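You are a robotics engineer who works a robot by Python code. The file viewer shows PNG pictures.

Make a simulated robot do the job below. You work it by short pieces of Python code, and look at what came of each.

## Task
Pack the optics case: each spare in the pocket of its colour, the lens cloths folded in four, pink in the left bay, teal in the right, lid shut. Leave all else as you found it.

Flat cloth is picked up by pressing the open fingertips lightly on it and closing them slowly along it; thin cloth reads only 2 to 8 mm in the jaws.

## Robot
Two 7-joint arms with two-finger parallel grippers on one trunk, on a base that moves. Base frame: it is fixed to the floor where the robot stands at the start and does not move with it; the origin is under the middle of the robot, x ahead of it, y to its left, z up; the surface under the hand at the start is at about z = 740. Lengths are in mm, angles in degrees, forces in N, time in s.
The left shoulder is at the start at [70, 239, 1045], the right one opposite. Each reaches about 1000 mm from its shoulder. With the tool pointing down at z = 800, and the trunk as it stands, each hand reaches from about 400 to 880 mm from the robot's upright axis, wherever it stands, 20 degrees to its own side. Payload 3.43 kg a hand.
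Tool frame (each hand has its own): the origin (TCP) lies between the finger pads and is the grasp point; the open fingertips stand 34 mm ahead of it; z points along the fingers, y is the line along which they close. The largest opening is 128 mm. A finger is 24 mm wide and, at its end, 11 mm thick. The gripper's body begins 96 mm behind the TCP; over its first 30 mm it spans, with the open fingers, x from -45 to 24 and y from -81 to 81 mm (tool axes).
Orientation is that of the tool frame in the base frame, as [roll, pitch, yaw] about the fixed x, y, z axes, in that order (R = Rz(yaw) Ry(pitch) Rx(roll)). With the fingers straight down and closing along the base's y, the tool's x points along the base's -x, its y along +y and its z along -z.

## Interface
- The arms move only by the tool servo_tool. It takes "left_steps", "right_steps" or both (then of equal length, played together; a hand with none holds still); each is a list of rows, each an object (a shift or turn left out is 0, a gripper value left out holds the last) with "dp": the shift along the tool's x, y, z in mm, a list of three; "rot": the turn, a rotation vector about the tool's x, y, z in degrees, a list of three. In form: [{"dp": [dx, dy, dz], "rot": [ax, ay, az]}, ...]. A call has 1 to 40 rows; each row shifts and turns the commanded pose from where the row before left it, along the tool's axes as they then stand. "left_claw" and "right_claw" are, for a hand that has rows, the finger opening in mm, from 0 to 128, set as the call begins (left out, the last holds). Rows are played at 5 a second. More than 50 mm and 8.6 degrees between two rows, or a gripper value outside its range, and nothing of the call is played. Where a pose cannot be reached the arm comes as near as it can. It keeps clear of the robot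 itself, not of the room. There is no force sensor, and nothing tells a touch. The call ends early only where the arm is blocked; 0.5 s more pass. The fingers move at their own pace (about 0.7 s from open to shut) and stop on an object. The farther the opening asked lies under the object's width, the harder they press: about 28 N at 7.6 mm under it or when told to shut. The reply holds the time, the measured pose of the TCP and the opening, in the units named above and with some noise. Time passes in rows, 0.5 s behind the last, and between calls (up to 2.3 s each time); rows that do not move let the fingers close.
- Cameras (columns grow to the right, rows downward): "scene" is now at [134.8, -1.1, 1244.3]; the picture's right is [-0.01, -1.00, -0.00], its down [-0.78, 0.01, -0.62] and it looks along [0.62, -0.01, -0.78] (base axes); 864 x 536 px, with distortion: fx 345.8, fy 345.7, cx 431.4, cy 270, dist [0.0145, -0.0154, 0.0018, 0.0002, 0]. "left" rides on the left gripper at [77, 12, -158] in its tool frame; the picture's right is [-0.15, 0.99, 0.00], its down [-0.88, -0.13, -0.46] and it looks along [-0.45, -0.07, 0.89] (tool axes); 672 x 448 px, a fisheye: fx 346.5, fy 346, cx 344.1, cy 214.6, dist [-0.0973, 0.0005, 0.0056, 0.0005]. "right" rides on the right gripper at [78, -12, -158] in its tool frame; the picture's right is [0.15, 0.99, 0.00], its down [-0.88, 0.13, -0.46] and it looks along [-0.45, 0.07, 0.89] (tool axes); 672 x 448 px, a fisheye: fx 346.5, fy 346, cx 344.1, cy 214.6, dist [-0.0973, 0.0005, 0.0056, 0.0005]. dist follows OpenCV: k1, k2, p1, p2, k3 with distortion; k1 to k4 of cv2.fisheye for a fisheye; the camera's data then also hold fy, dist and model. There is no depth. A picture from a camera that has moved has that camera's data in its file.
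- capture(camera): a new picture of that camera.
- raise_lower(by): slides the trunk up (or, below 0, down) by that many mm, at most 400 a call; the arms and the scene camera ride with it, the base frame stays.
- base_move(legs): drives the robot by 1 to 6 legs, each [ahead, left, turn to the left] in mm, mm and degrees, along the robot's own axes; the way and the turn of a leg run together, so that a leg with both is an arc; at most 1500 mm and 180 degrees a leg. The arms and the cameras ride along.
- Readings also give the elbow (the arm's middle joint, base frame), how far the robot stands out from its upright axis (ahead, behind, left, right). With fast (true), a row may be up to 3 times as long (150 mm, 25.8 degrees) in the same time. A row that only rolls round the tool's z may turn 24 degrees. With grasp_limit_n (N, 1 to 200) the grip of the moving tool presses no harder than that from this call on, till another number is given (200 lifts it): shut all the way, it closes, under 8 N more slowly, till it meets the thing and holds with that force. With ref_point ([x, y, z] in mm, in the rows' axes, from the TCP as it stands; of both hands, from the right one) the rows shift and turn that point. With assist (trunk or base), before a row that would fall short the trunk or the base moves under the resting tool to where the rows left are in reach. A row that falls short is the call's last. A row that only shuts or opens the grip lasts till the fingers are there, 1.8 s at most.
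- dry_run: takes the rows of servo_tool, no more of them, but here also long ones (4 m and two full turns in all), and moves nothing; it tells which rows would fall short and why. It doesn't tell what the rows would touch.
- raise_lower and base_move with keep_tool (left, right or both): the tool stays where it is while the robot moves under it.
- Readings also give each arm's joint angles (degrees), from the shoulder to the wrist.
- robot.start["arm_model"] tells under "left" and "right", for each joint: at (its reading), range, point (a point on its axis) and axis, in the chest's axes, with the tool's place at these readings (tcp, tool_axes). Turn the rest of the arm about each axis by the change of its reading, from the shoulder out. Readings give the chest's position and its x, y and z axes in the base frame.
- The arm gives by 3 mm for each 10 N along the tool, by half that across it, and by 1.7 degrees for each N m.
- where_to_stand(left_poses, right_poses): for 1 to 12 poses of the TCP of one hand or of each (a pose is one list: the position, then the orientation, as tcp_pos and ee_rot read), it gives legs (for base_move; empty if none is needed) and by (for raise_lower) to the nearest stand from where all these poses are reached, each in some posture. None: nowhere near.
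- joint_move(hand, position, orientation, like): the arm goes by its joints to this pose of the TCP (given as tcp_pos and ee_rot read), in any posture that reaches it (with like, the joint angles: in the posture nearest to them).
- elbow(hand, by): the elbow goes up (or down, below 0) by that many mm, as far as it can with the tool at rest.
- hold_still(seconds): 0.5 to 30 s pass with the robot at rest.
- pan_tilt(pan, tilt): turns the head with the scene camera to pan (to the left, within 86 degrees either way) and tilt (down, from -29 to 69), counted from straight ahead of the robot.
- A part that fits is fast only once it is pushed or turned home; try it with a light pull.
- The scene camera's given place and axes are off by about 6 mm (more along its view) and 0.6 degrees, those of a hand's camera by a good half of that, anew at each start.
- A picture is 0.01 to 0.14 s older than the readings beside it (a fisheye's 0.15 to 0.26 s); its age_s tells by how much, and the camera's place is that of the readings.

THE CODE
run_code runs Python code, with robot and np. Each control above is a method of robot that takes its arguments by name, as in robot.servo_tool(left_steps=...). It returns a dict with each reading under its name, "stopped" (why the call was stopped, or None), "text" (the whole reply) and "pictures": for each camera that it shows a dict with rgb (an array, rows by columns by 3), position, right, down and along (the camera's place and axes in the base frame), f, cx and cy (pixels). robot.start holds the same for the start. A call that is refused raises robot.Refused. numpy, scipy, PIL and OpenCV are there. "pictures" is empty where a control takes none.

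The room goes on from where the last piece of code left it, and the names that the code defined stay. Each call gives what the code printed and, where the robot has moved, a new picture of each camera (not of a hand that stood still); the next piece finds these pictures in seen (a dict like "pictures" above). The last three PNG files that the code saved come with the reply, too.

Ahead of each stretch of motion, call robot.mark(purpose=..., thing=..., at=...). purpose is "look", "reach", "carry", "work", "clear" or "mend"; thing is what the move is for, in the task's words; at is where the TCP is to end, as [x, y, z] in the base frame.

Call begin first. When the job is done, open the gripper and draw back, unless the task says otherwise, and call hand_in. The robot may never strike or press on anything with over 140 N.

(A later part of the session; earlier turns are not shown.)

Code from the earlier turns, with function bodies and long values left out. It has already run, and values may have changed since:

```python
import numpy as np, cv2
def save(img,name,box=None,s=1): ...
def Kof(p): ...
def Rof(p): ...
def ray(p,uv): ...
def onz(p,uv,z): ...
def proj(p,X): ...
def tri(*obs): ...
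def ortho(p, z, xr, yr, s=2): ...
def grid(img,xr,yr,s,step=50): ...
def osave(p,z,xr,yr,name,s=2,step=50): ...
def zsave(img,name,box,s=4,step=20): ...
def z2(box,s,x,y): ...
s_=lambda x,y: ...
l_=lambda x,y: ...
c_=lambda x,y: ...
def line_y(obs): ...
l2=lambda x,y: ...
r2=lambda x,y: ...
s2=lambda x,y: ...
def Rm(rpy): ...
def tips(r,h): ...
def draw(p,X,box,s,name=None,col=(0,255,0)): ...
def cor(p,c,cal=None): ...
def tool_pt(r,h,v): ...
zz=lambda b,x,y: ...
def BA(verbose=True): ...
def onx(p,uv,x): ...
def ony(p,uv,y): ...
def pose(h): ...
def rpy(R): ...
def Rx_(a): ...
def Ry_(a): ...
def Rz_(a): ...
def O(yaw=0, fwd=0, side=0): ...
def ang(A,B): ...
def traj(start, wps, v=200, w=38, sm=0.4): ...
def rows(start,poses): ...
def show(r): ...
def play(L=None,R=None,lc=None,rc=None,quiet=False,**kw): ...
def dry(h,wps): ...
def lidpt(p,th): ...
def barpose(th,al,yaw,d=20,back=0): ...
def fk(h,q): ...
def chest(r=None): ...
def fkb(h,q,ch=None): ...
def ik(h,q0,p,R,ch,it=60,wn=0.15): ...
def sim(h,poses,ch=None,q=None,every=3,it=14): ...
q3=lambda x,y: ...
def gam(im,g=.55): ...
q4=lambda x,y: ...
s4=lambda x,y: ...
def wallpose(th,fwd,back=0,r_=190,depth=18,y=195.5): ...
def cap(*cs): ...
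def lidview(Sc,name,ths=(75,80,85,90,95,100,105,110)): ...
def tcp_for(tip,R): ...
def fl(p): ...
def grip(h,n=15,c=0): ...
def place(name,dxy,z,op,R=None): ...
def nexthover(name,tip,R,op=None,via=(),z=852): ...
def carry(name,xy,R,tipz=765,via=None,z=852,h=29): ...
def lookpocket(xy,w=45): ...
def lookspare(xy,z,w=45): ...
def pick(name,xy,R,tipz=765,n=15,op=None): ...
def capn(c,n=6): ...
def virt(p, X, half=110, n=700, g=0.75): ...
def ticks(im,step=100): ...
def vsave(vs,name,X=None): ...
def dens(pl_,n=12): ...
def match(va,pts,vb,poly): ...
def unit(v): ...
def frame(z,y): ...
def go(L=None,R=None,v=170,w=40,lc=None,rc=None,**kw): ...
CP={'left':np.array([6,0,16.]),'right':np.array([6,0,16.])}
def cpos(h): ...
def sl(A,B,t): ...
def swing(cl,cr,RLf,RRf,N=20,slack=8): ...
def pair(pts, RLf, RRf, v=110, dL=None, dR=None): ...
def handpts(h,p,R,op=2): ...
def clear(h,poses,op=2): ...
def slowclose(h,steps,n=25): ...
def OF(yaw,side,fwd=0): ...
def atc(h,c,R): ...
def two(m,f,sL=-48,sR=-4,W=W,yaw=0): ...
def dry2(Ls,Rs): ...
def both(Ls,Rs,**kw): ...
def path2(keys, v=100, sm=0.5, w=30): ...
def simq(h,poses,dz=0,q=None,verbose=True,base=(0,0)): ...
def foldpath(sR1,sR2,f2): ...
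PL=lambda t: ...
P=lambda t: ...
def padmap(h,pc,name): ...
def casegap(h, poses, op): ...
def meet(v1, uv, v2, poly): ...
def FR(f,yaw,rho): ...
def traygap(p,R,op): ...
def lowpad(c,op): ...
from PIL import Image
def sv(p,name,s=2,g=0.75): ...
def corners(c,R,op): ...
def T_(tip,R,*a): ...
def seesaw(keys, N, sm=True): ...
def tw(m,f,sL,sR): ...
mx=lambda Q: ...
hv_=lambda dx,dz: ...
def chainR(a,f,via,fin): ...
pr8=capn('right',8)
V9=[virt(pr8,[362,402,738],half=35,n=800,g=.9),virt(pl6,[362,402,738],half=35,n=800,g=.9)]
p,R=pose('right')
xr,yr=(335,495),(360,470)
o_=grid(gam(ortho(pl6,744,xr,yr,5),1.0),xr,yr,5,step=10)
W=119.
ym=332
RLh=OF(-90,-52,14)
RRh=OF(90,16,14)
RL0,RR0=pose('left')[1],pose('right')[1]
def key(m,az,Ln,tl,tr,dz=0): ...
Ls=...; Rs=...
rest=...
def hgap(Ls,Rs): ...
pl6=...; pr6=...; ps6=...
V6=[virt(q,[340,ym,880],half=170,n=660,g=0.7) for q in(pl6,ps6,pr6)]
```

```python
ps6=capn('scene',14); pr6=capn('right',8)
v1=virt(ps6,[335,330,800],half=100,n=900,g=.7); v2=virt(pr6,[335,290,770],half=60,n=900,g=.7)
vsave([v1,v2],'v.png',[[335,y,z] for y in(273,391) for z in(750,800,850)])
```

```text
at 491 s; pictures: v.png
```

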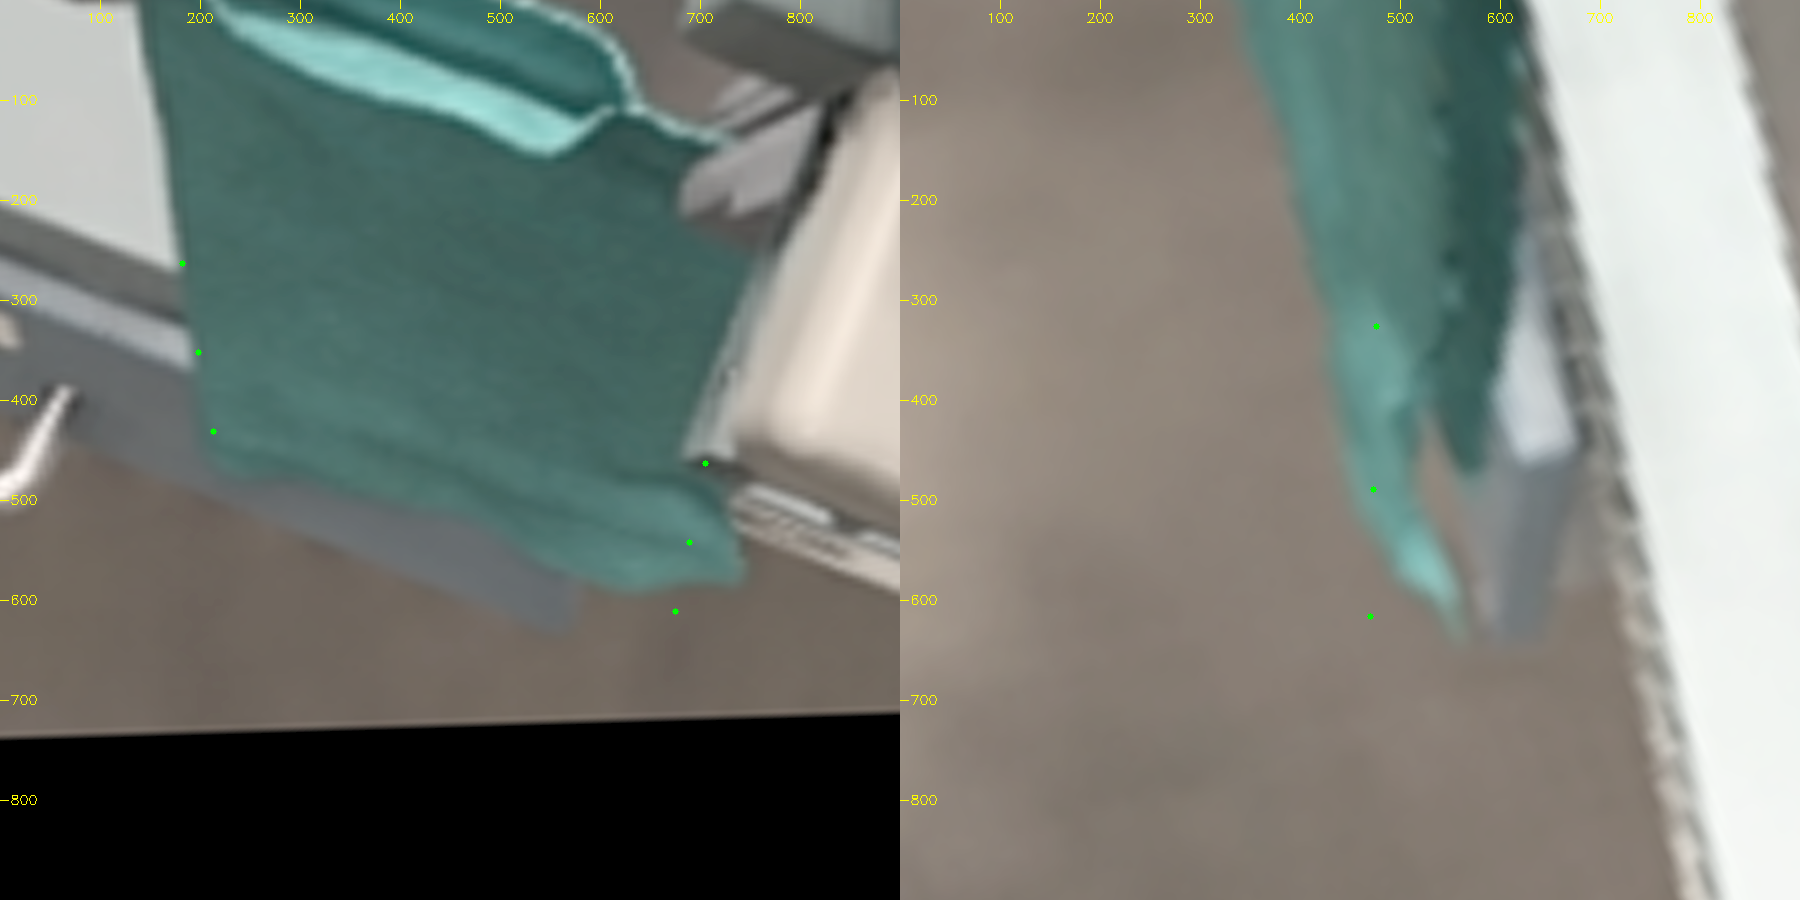

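```python
print('T corner',tri((v1,(745,580)),(v2,(562,640))))
for z in(745,752,760): print('B corner at z',z,onz(v2,(575,478),z).round(1))
print('fold bottom',onx(v1,(210,462),335),onx(v1,(210,462),330),onx(v1,(210,462),340))
for uv in[(555,100),(552,290),(545,370)]: print('T hem',onx(v2,uv,342).round())
for uv in[(620,100),(615,300),(595,430)]: print('B hem',onx(v2,uv,352).round())
print(pr6['position'])
```

```text
T corner (array([344. , 261.1, 767.1]), [1.6, 1.6])
B corner at z 745 [353.4 292.4 745. ]
B corner at z 752 [352.6 289.8 752. ]
B corner at z 760 [351.8 286.9 760. ]
fold bottom [335.  393.6 726.6] [330.  390.3 742.6] [340.  397.  710.6]
T hem [342. 273. 899.]
T hem [342. 269. 865.]
T hem [342. 270. 843.]
B hem [352. 286. 871.]
B hem [352. 279. 836.]
B hem [352. 281. 792.]
[ 310.4  145.2 1149.3]
at 491 s; pictures: none, as the robot has not moved
```

```python
W=123.
keys=[((340,ym,948),12,-52,16,90),((435,ym,902),12,-52,14,100),((508,ym,850),14,-50,12,100),((548,ym,817),17,-50,12,70)]
Ls,Rs=path2(keys,v=100); print(len(Ls))
clear('left',Ls); clear('right',Rs); print(casegap('right',Rs,2))
robot.mark(purpose="work",thing="teal lens cloth",at=fl(Ls[-1][0]))
r=both(Ls,Rs)
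for _ in range(2): pl6=capn('left',4); pr6=capn('right',4); ps6=capn('scene',8)
xr,yr=(320,600),(230,430)
Image.fromarray(np.hstack([grid(gam(ortho(q,744,xr,yr,3),.9),xr,yr,3,step=20) for q in(pl6,ps6,pr6)])).save('o.png')
print(cpos('left'),cpos('right'))
```

```text
20
left lowest {'tip': 783, 'step': 807, 'body': 836, 'cam': 829, 'wrist': 913} shelf gap 76
right lowest {'tip': 792, 'step': 830, 'body': 895, 'cam': 942, 'wrist': 1002} shelf gap 56
(np.float64(50.1), [543.0, 257.0, 792.0])
left [549.0, 418.4, 815.6] [154.7, 47.6, 70.5] open 1.8 q [34.9, 50.8, -55.8, 86.8, 109.8, -48.0, -94.4] elb [205.2, 732.4, 1057.4]
right [543.8, 262.8, 830.8] [-162.8, 12.0, -86.1] open 2.1 q [78.2, 9.4, -111.4, 94.1, 55.8, -56.4, 6.7] elb [436.8, -100.5, 1187.0]
t 495.6 base [-45.5, 176.7, -0.1] chest [-42.4, 182.9, 1285.3] stopped None
[548.5 391.5 816.7] [547.6 271.9 818. ]
at 496 s; pictures: scene, right, left, o.png
```

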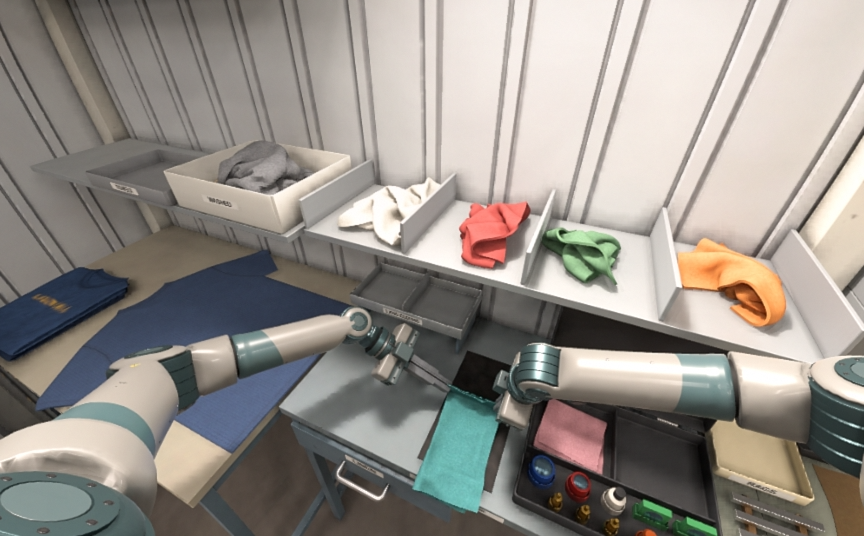

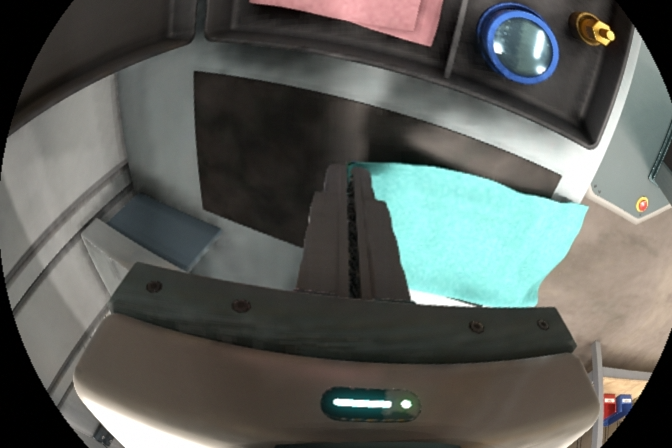

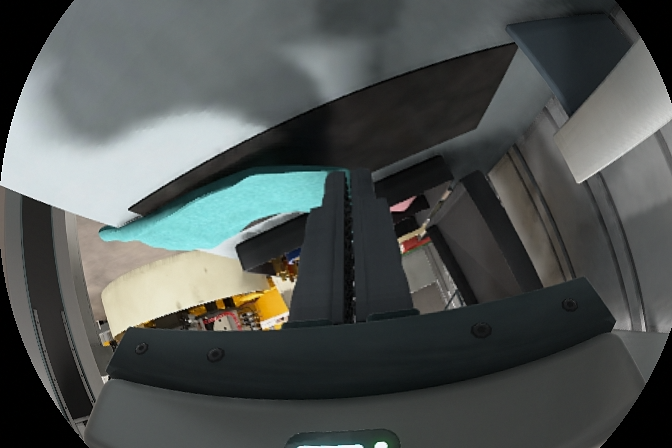

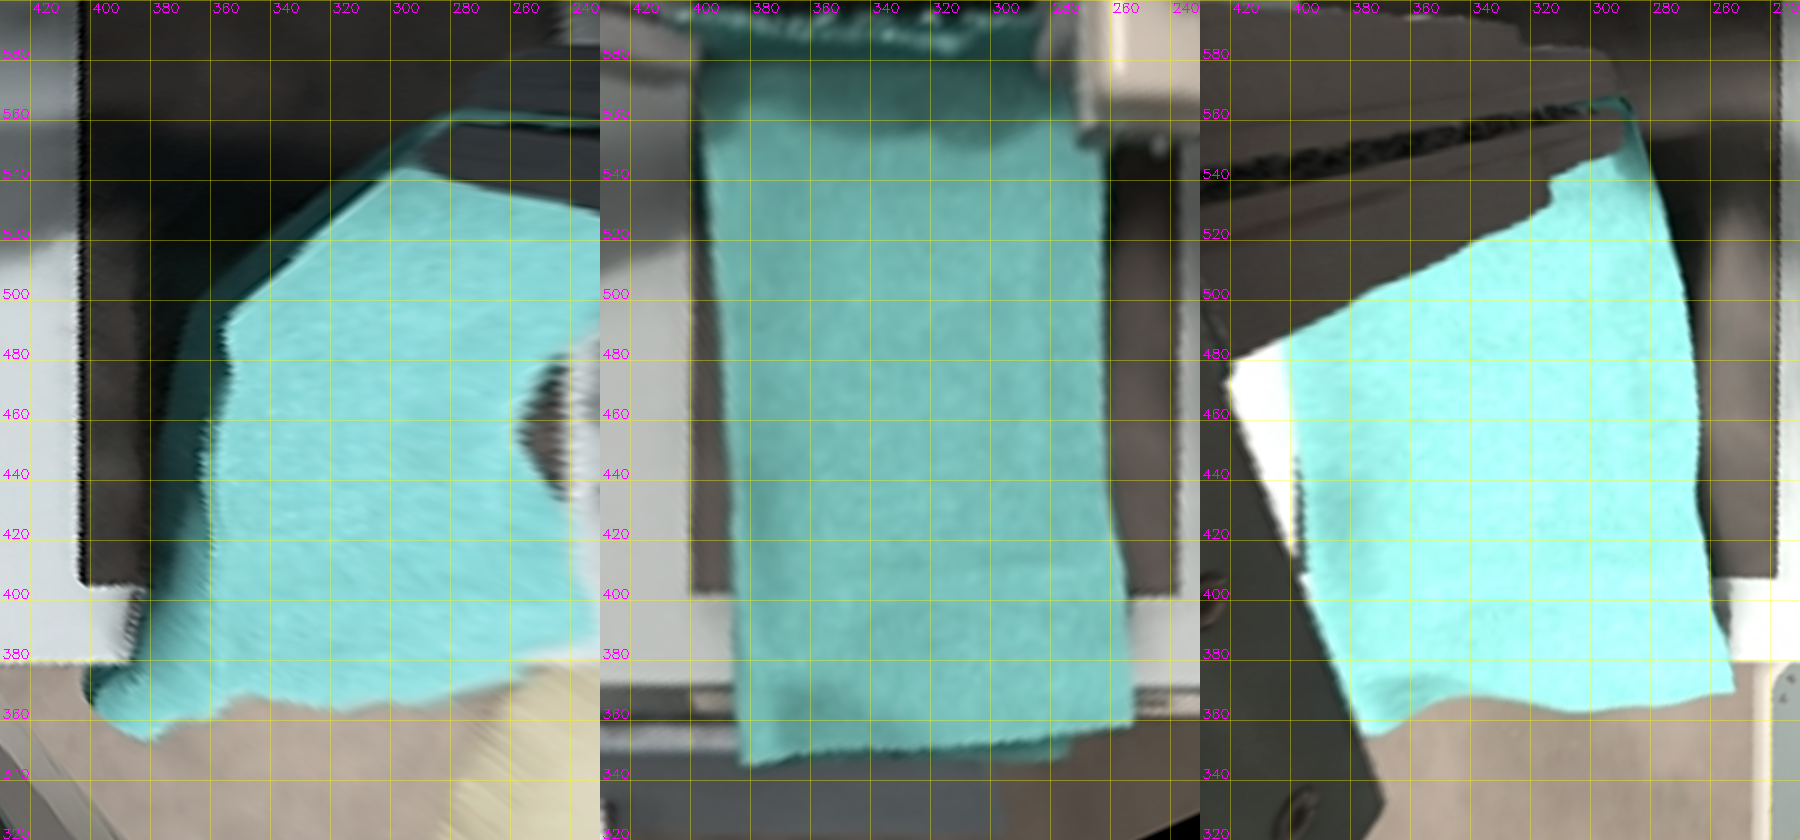

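```python
keys=[((525,331,836),25,-50,13,90),((478,329,848),36,-48,14,100),((430,327,838),46,-46,15,100),((393,325,812),54,-44,16,85),((373,325,790),59,-43,17,65),((364,325,778),61,-42,17,45)]
Ls,Rs=path2(keys,v=100); print(len(Ls))
clear('left',Ls); clear('right',Rs); print(casegap('right',Rs,2))
robot.mark(purpose="work",thing="teal lens cloth",at=fl(Ls[-1][0]))
r=both(Ls,Rs)
for _ in range(2): pl6=capn('left',4); pr6=capn('right',4); ps6=capn('scene',8)
xr,yr=(310,510),(230,430)
Image.fromarray(grid(gam(ortho(ps6,746,xr,yr,4),.9),xr,yr,4,step=20)).save('o.png')
vsave([virt(pl6,[400,375,750],half=75,n=900,g=1),virt(pr6,[400,275,750],half=75,n=900,g=1)],'v.png',[cpos('left'),cpos('right')])
print(cpos('left'),cpos('right'))
```

```text
16
left lowest {'tip': 753, 'step': 761, 'body': 747, 'cam': 790, 'wrist': 816} shelf gap 94
right lowest {'tip': 757, 'step': 769, 'body': 767, 'cam': 828, 'wrist': 845} shelf gap 62
(np.float64(14.1), [379.0, 252.0, 756.0])
left [360.7, 412.1, 779.2] [112.4, 18.7, 51.7] open 1.7 q [-11.6, 57.9, -42.1, 113.4, 52.5, 5.3, -89.4] elb [0.4, 770.1, 1038.4]
right [353.1, 254.8, 784.1] [-117.7, 7.8, -75.0] open 2.1 q [48.7, 7.2, -126.0, 113.5, -24.5, -99.4, 27.6] elb [332.3, -86.3, 986.8]
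t 499.2 base [-45.5, 176.7, -0.1] chest [-46.0, 181.4, 1284.8] stopped None
[363.1 385.3 777.8] [364.1 264.9 778. ]
at 499 s; pictures: scene, right, left, o.png, v.png
```

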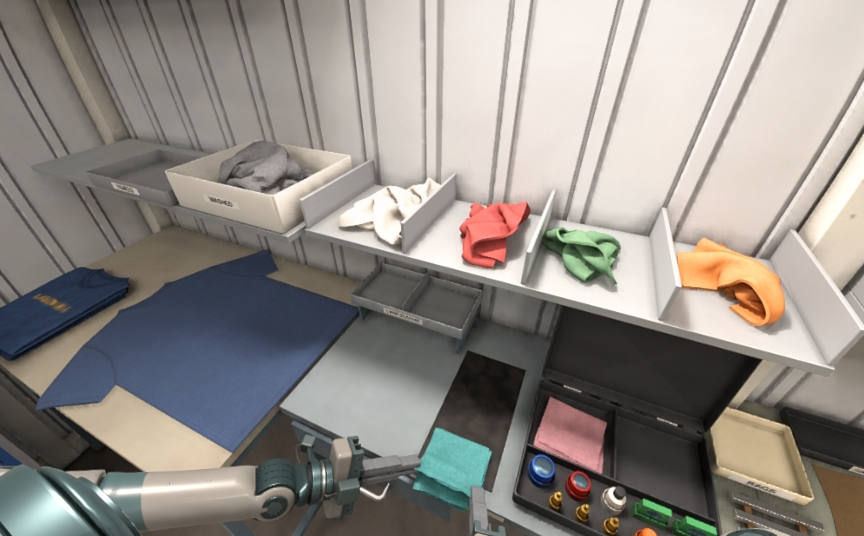

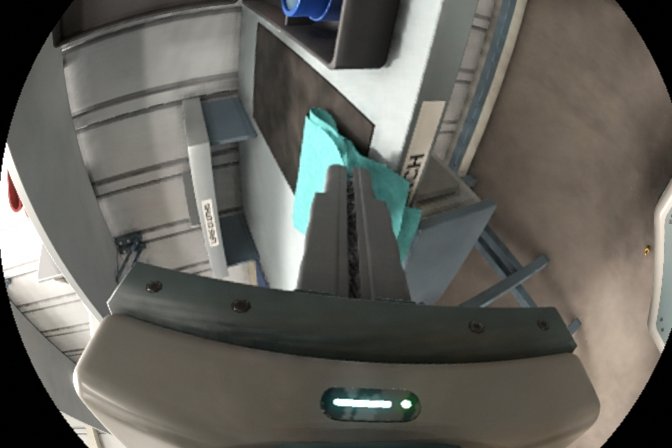

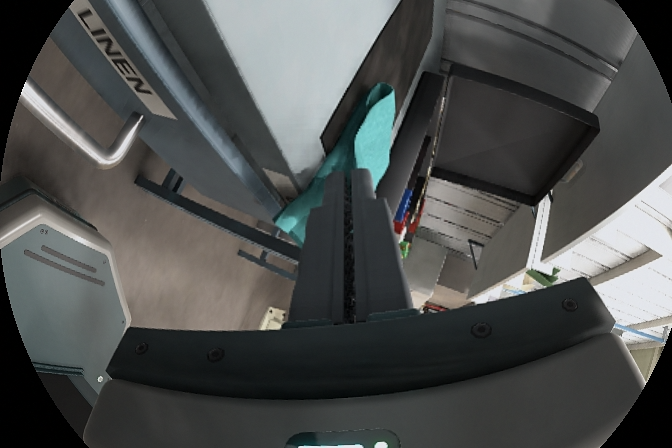

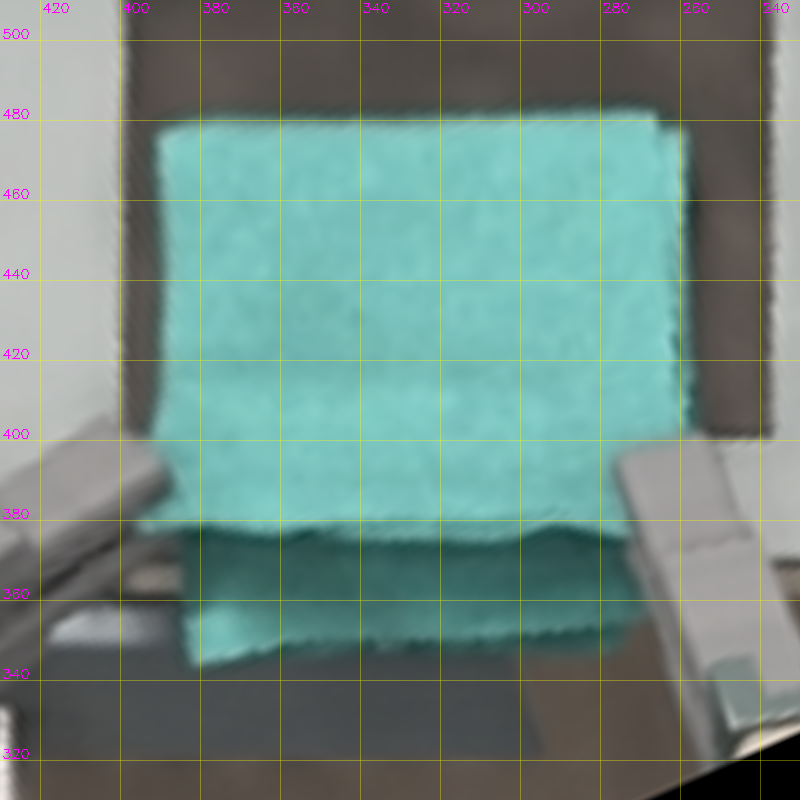

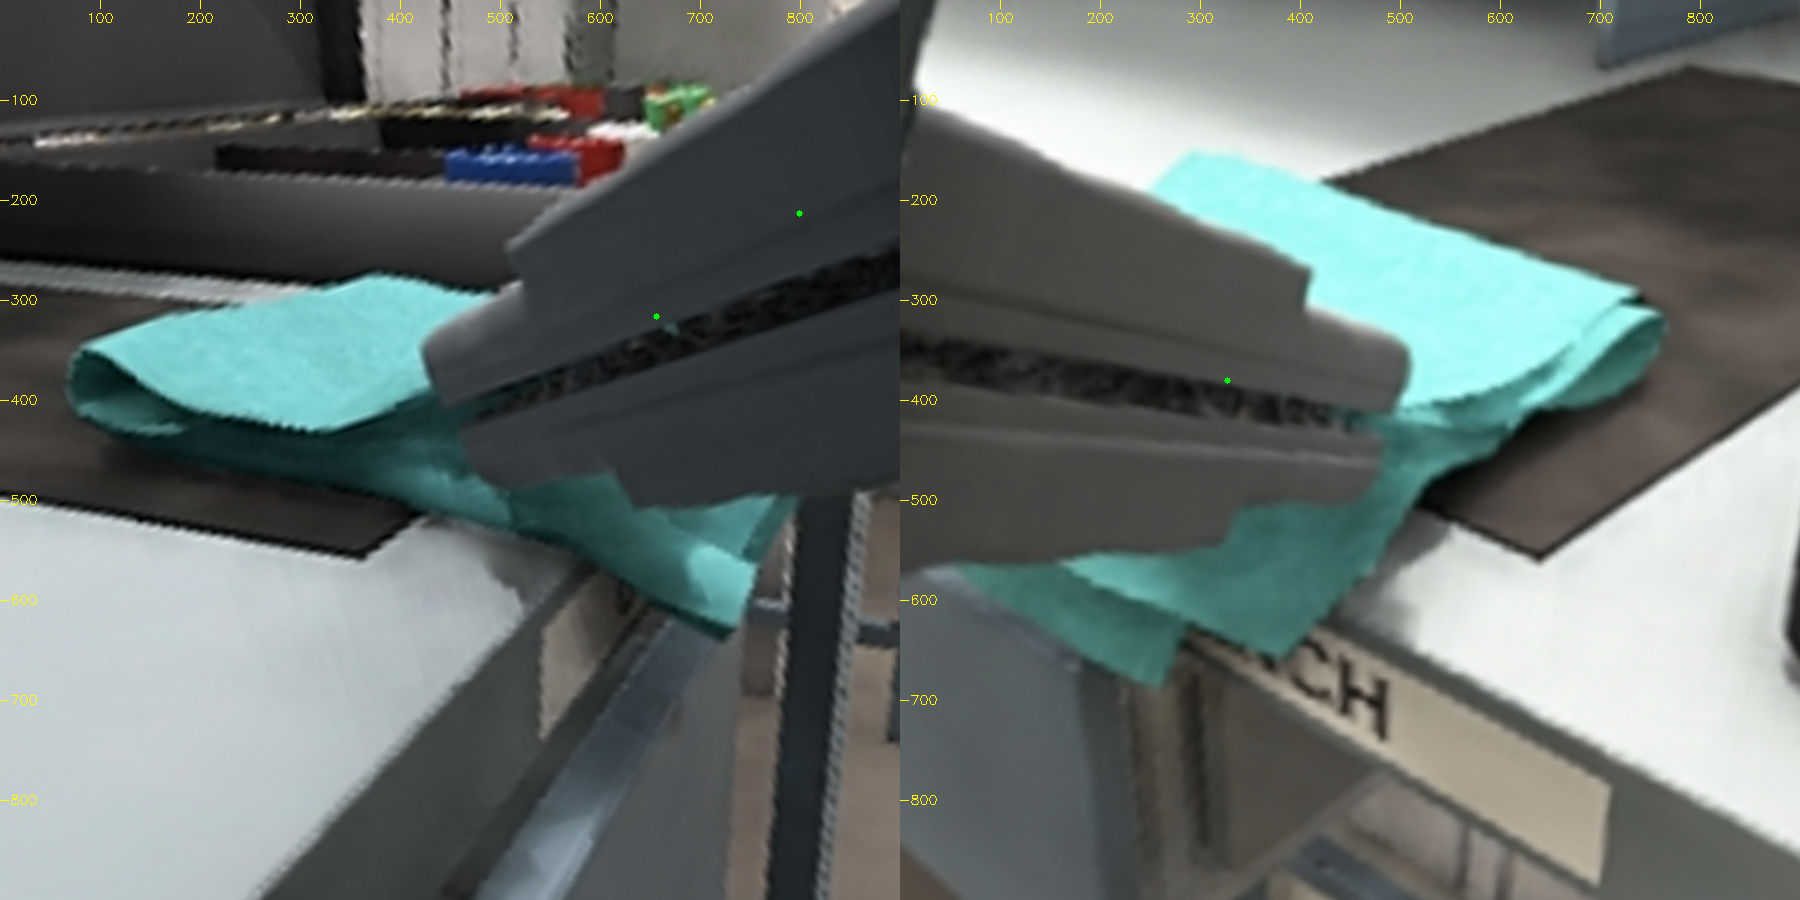

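```python
pL,RL=pose('left'); pR,RR=pose('right')
RL2=OF(-90,-28,80); RR2=OF(90,33,80)
robot.mark(purpose="clear",thing="teal lens cloth",at=fl(pL+[-60,0,-10]))
wl=[(pL+[-2,0,3],RL,8),(pL+[-20,12,8],RL,55),T_([335,392,765],sl(RL,RL2,.55),70),T_([326,379,748],RL2,60)]
wr=[(pR+[-2,0,2],RR,7),(pR+[-24,-6,7],RR,55),T_([335,266,762],sl(RR,RR2,.55),70),T_([326,269,745],RR2,60)]
r=go(L=wl,R=wr,lc=18,rc=18,w=25)
for _ in range(2): pl6=capn('left',6); pr6=capn('right',6); ps6=capn('scene',8)
xr,yr=(310,510),(230,430)
Image.fromarray(grid(gam(ortho(ps6,746,xr,yr,4),.9),xr,yr,4,step=20)).save('o.png')
VA_=[virt(pl6,[365,345,738],half=60,n=900,g=.9),virt(pr6,[365,300,738],half=60,n=900,g=.9)]
vsave(VA_,'v.png'); print(pl6['position'],pr6['position'])
```

```text
left [295.8, 396.6, 751.8] [99.1, 4.1, 63.0] open 17.7 q [-32.7, 37.7, -27.2, 108.3, 41.2, 21.1, -110.1] elb [-139.1, 669.5, 978.4]
right [298.5, 247.2, 748.3] [-98.6, 5.0, -57.8] open 18.2 q [33.4, 16.5, -124.7, 101.8, -63.9, -82.7, 24.0] elb [237.4, -155.4, 923.5]
t 502.4 base [-45.5, 176.7, -0.1] chest [-44.8, 181.5, 1284.2] stopped None
[204.4 532.3 779.6] [209.5  96.3 780.2]
at 502 s; pictures: scene, right, left, o.png, v.png
```

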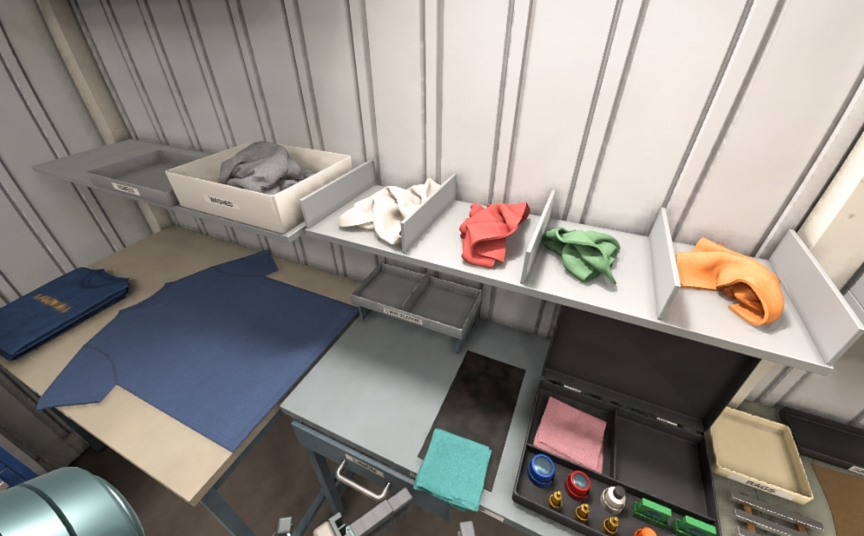

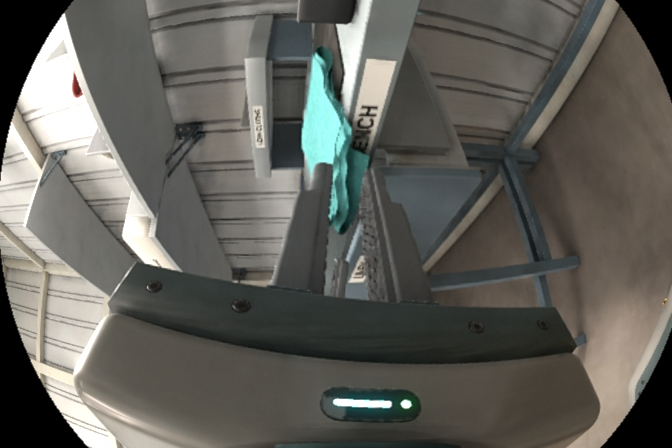

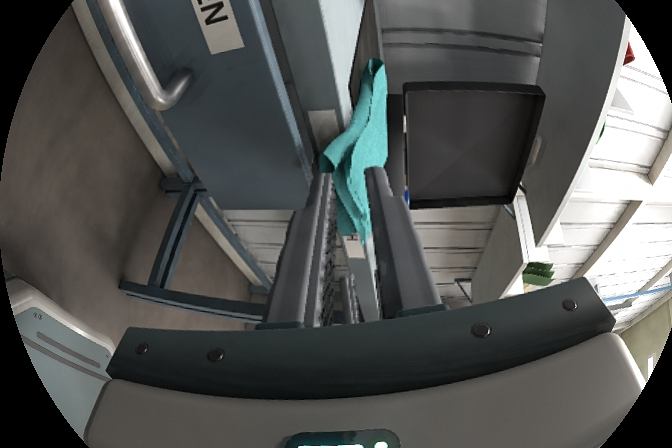

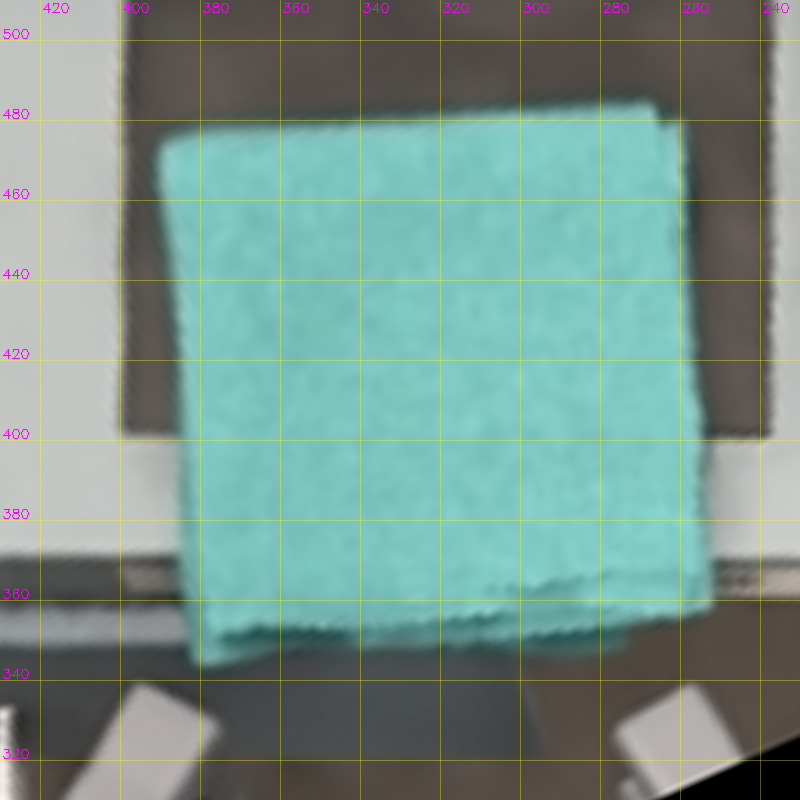

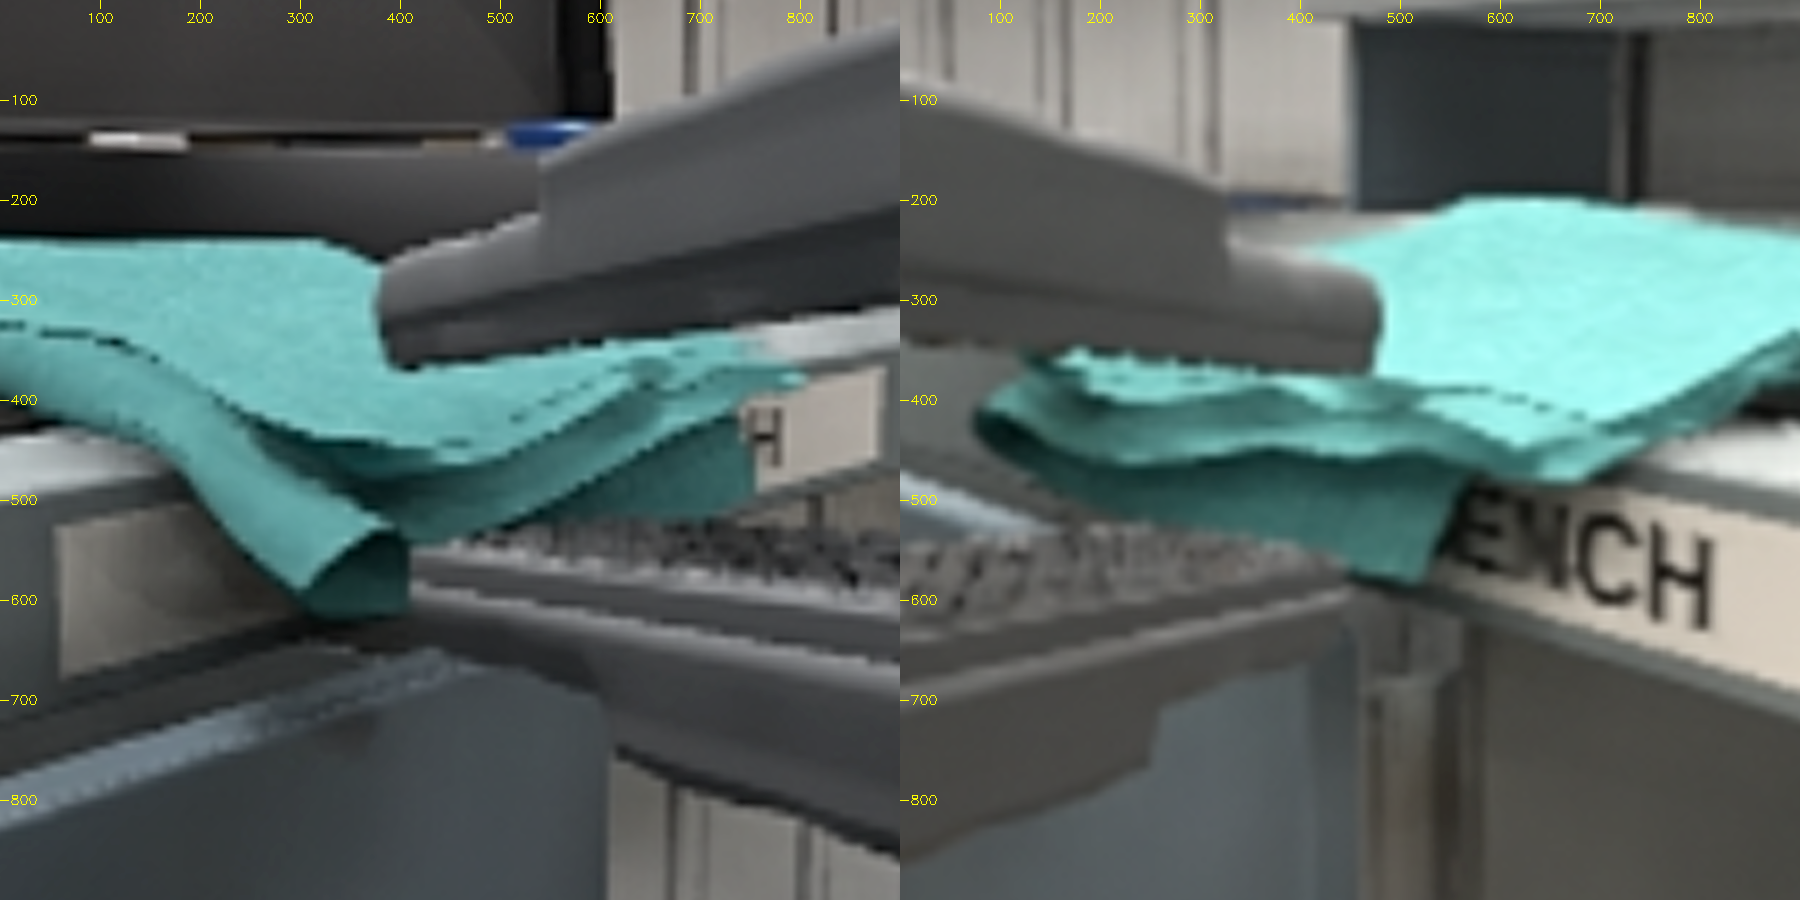

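```python
a,b=VA_
print('B corner',tri((a,(755,505)),(b,(525,582))))
print('T corner',tri((a,(805,378)),(b,(680,480))))
print('tube',tri((a,(305,595)),(b,(75,425))))
lowL=[(305,600),(320,615),(405,612),(560,522),(700,515),(755,505)]
for uv in [(110,465),(160,495),(200,515),(280,535),(360,555),(450,578)]: print('low',uv,meet(b,uv,a,lowL))
t2=[(305,590),(380,528),(410,540),(470,535),(560,490),(660,430),(730,405),(805,378)]
for uv in [(130,425),(220,465),(330,455),(420,450),(500,458),(600,475)]: print('L2',uv,meet(b,uv,a,t2))
t4=[(330,440),(440,445),(520,418),(600,385),(650,360),(740,340)]
for uv in [(200,378),(300,375),(400,385),(520,392),(600,395),(690,420)]: print('L4',uv,meet(b,uv,a,t4))
sc=virt(ps6,[360,320,740],half=75,n=900,g=.9); vsave([sc],'v.png',[[374,y,740] for y in(230,245,400,415)])
```

```text
B corner (array([359.2, 277.9, 723. ]), [1.9, 1.9])
T corner (array([363.6, 255. , 739.7]), [0.8, 0.8])
tube (array([352.2, 386. , 730.1]), [2.1, 2.1])
low (110, 465) (array([356.5, 381. , 725.7]), np.float64(0.3))
low (160, 495) (array([361. , 372.6, 721.5]), np.float64(0.8))
low (200, 515) (array([337.7, 319.1, 729.4]), np.float64(0.3))
low (280, 535) (array([345.9, 312.3, 726.8]), np.float64(0.6))
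low (360, 555) (array([383. , 347.4, 713. ]), np.float64(0.7))
low (450, 578) (array([394.8, 339. , 709.1]), np.float64(0.5))
L2 (130, 425) (array([341.3, 344.9, 738.1]), np.float64(1.0))
L2 (220, 465) (array([353.9, 341.3, 731.5]), np.float64(0.6))
L2 (330, 455) (array([355.4, 314.4, 736.4]), np.float64(1.1))
L2 (420, 450) (array([351.4, 288.4, 740.9]), np.float64(0.4))
L2 (500, 458) (array([352.7, 274.1, 741.7]), np.float64(0.3))
L2 (600, 475) (array([358.9, 263.2, 740.5]), np.float64(2.5))
L4 (200, 378) (array([363. , 362.3, 741.5]), np.float64(0.6))
L4 (300, 375) (array([354.3, 320. , 746.9]), np.float64(0.2))
L4 (400, 385) (array([360.9, 305.6, 746.5]), np.float64(0.5))
L4 (520, 392) (array([360.9, 280.4, 748.2]), np.float64(4.0))
L4 (600, 395) (array([366.4, 271.8, 748.3]), np.float64(11.1))
L4 (690, 420) (array([372. , 261.9, 745.9]), np.float64(3.4))
at 502 s; pictures: v.png
```

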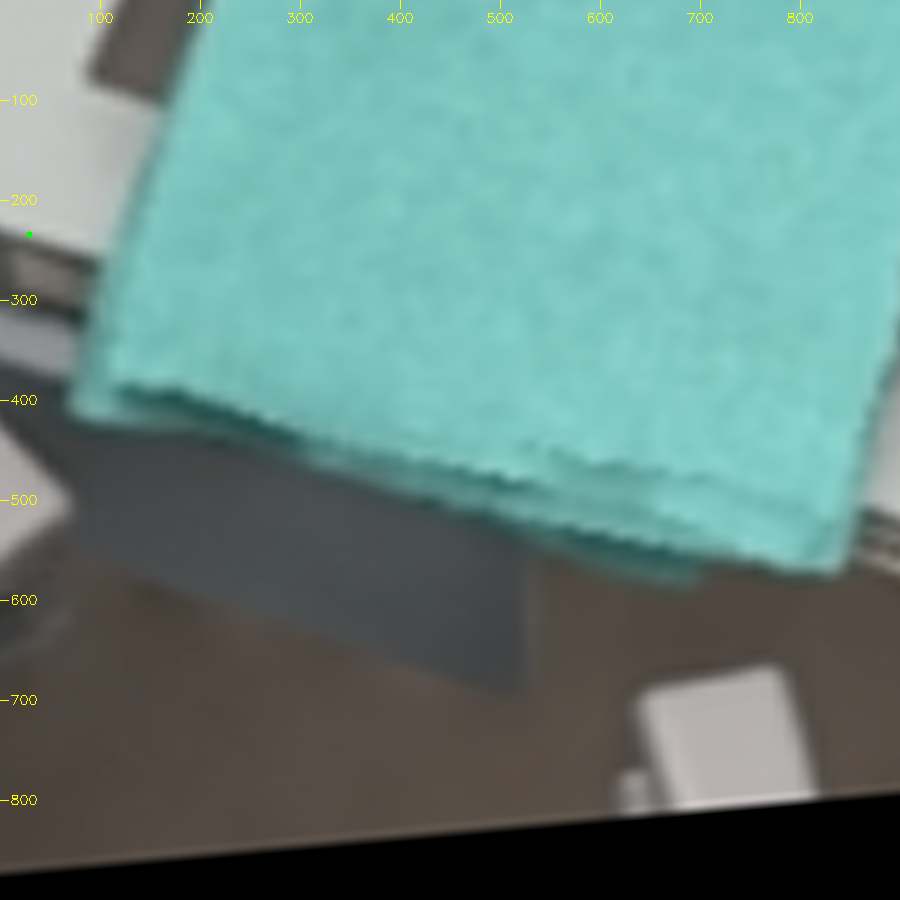

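```python
print('drawer top edge',[onx(a,uv,363.5).round(1) for uv in[(5,825),(220,750),(445,672)]],'slab',[onx(a,uv,374).round(1) for uv in[(5,495),(160,465),(5,725),(250,640)]])
RLg=FR(86,-42,0); tipG=np.array([363,367,741.8])
print({k:v for k,v in corners(tipG,RLg,44).items()}, RLg.round(2))
CP['left']=np.array([0,0,34.]); CP['right']=np.array([0,0,34.]); W=72.
seqL=[T_(tipG-32*RLg[:,2],RLg),T_(tipG,RLg),T_([348,362,768],FR(80,-38,0))]+[two((x,y,z),f,-36,25,W)[0] for x,y,z,f in[(390,325,860,60),(450,300,930,45),(540,100,945,41),(615,-55,900,41),(640,-55,850,41),(612,-55,830,38),(583,-55,806,33),(562,-55,772,29)]]
print(robot.dry_run(left_steps=rows(pose('left'),seqL))['text']); _=simq('left',seqL)
```

```text
drawer top edge [array([363.5, 419.2, 707.4]), array([363.5, 388.5, 707.8]), array([363.5, 347.8, 708.3])] slab [array([374. , 409.9, 740.3]), array([374. , 387.6, 740.7]), array([374. , 411.2, 714.2]), array([374. , 373.5, 716.2])]
{'Llow': array([353.8, 359.1, 719.9]), 'Lup': array([369.9, 376.9, 719.9]), 'Lout': array([353.3, 359.6, 708.9]), 'Rlow': array([356.1, 357.1, 763.7]), 'Rup': array([372.2, 374.9, 763.7]), 'Rout': array([356.7, 356.5, 774.7])} [[ 0.7  0.1  0.7]
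 [ 0.7 -0.1 -0.7]
 [ 0.   1.  -0.1]]
every row is in reach
l [314. 411. 746.] q [-17.  50. -44.  98.  30.  35. -94.] err 0 0 elb [-43. 733. 996.] wr [139. 569. 763.]
l [338. 390. 744.] q [-15.  47. -44.  98.  28.  31. -93.] err 0 0 elb [-33. 717. 978.] wr [163. 547. 761.]
l [322. 383. 774.] q [-26.  44. -31. 111.  30.  15. -98.] err 0 0 elb [-92. 707. 984.] wr [139. 526. 815.]
l [366. 381. 874.] q [-24.  44. -15. 133.  35. -26. -77.] err 0 0 elb [-76. 713. 985.] wr [201. 520. 969.]
l [431. 356. 949.] q [  2.  45. -20. 138.  45. -57. -57.] err 0 0 elb [ 65. 717. 977.] wr [ 296.  495. 1084.]
l [522. 156. 966.] q [ 33.  23. -49. 122.  30. -71. -38.] err 0 0 elb [260. 564. 958.] wr [ 397.  295. 1110.]
l [597.   1. 921.] q [ 45.   7. -64.  94.  24. -58. -31.] err 0 0 elb [336. 441. 992.] wr [ 472.  140. 1065.]
l [622.   1. 871.] q [ 45.   6. -67.  84.  25. -48. -32.] err 0 0 elb [337. 437. 993.] wr [ 497.  140. 1015.]
l [595.   1. 852.] q [ 44.   7. -69.  86.  25. -49. -29.] err 0 0 elb [328. 443. 985.] wr [ 478.  140. 1002.]
l [568.   1. 829.] q [ 43.   8. -70.  87.  28. -51. -28.] err 0 0 elb [321. 446. 978.] wr [464. 140. 989.]
l [549.   1. 796.] q [ 41.   8. -72.  85.  30. -49. -27.] err 0 0 elb [312. 446. 969.] wr [456. 140. 963.]
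at 502 s; pictures: scene
```

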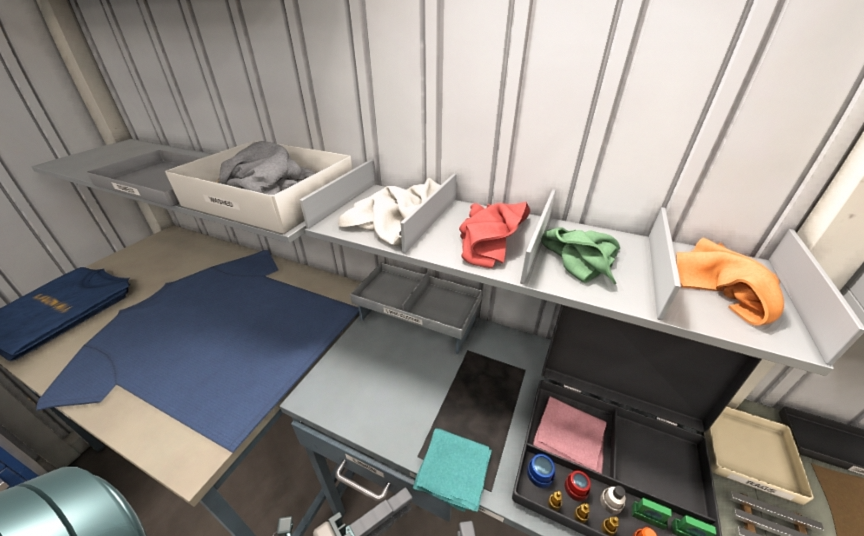

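```python
robot.mark(purpose="reach",thing="teal lens cloth",at=fl(tcp_for(tipG,RLg)))
r=go(L=[T_([334,391,742.5],RLg,25,20),T_([350,380,741.8],RLg,35),T_(tipG,RLg,25)],lc=44)
pl6=capn('left',6); pr6=capn('right',6); ps6=capn('scene',6)
VA_=[virt(pl6,[362,372,738],half=40,n=660,g=.9),virt(pr6,[362,365,738],half=45,n=660,g=.9),virt(ps6,[362,365,738],half=45,n=660,g=.9)]
vsave(VA_,'v.png'); p,R=pose('left'); print(p+34*R[:,2])
```

```text
left [338.2, 390.8, 745.2] [94.0, 0.0, 47.8] open 43.7 q [-14.4, 47.2, -44.5, 98.0, 29.0, 31.6, -94.0] elb [-32.3, 719.7, 981.0]
right [298.8, 247.3, 748.4] [-98.7, 5.0, -57.8] open 18.2 q [33.4, 16.5, -124.7, 101.9, -63.9, -82.8, 24.0] elb [237.4, -155.4, 923.5]
t 505.3 base [-45.5, 176.7, -0.1] chest [-45.6, 181.3, 1284.7] stopped None
[363.3 368.  742.8]
at 505 s; pictures: scene, left, v.png
```

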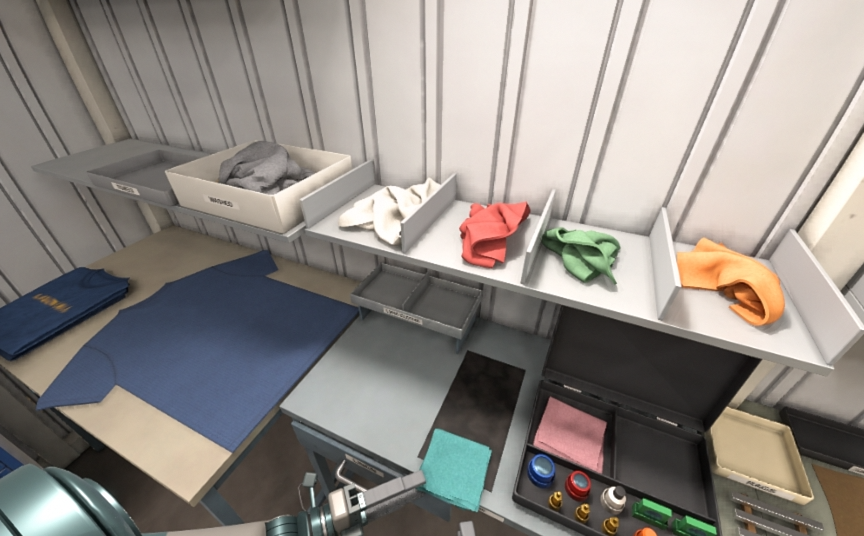

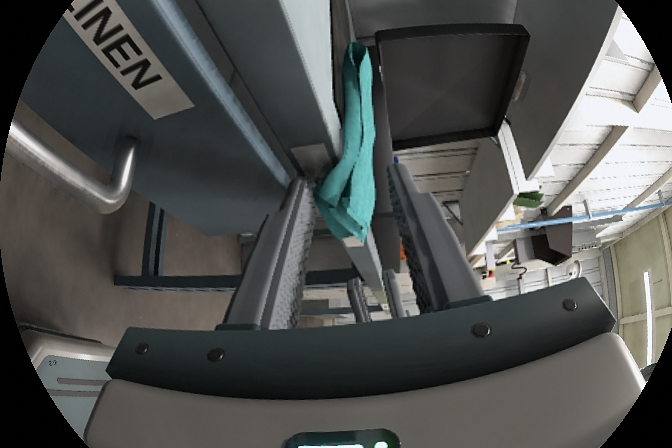

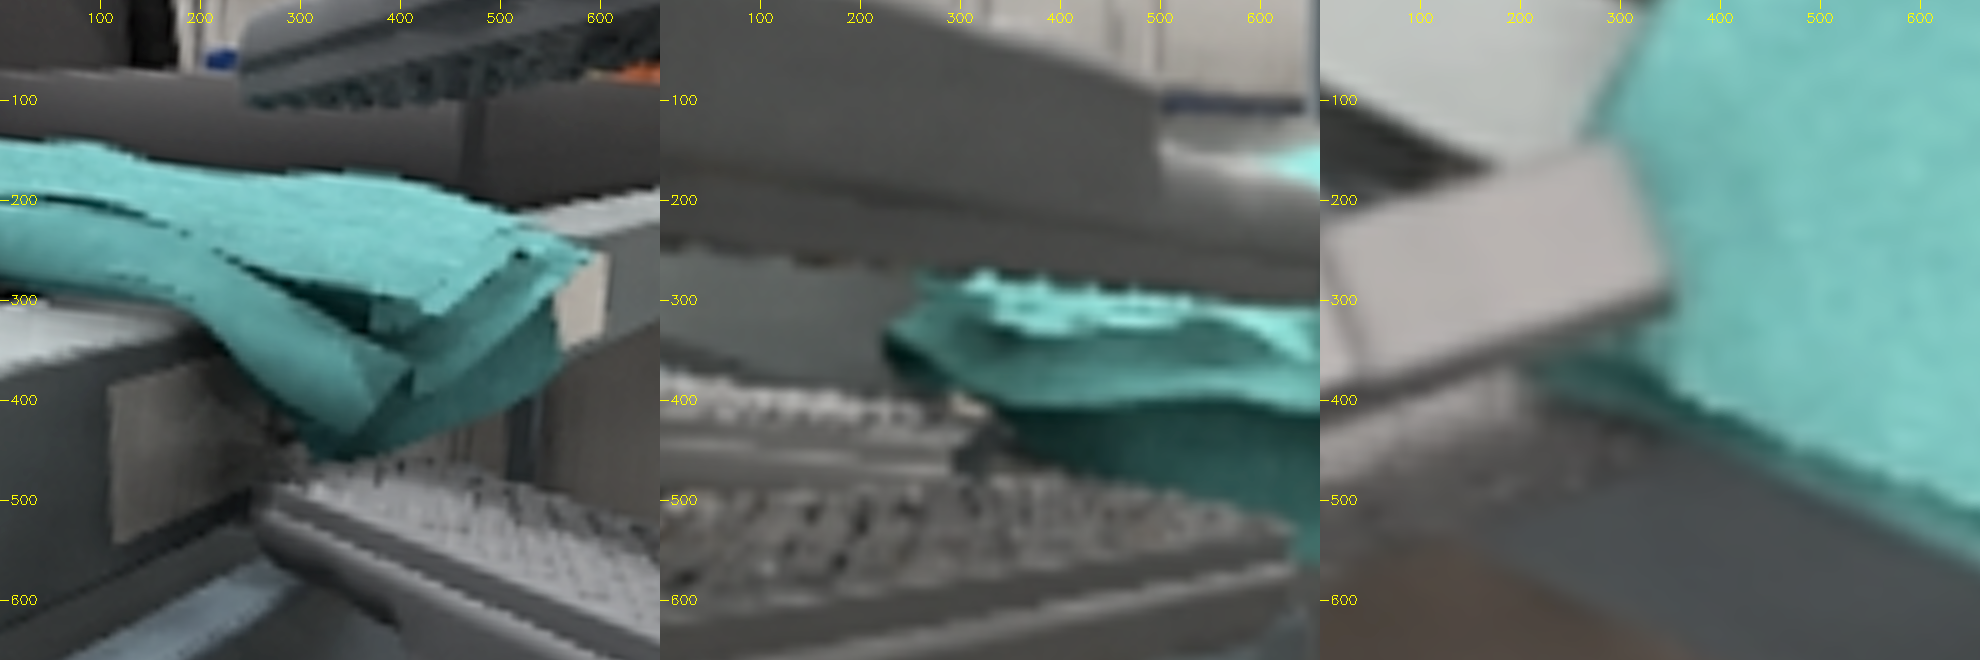

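```python
for cl,dp in [(30,[-1.5,0,0]),(18,[0,-1,1])]:
    p,R=pose('left')
    r=play(L=[(p+dp,R)],lc=cl,grasp_limit_n=25,quiet=True); print(r['left_tcp_pos'],r['left_opening'])
pl6=capn('left',6); pr6=capn('right',6); ps6=capn('scene',6)
VA_=[virt(pl6,[362,372,738],half=40,n=660,g=.9),virt(pr6,[362,365,738],half=45,n=660,g=.9),virt(ps6,[362,365,738],half=45,n=660,g=.9)]
vsave(VA_,'v.png'); p,R=pose('left'); print(p+34*R[:,2])
```

```text
[337.4, 390.8, 745.5] 29.5
[337.6, 388.3, 745.3] 17.9
[362.7 365.5 743. ]
at 507 s; pictures: scene, left, v.png
```

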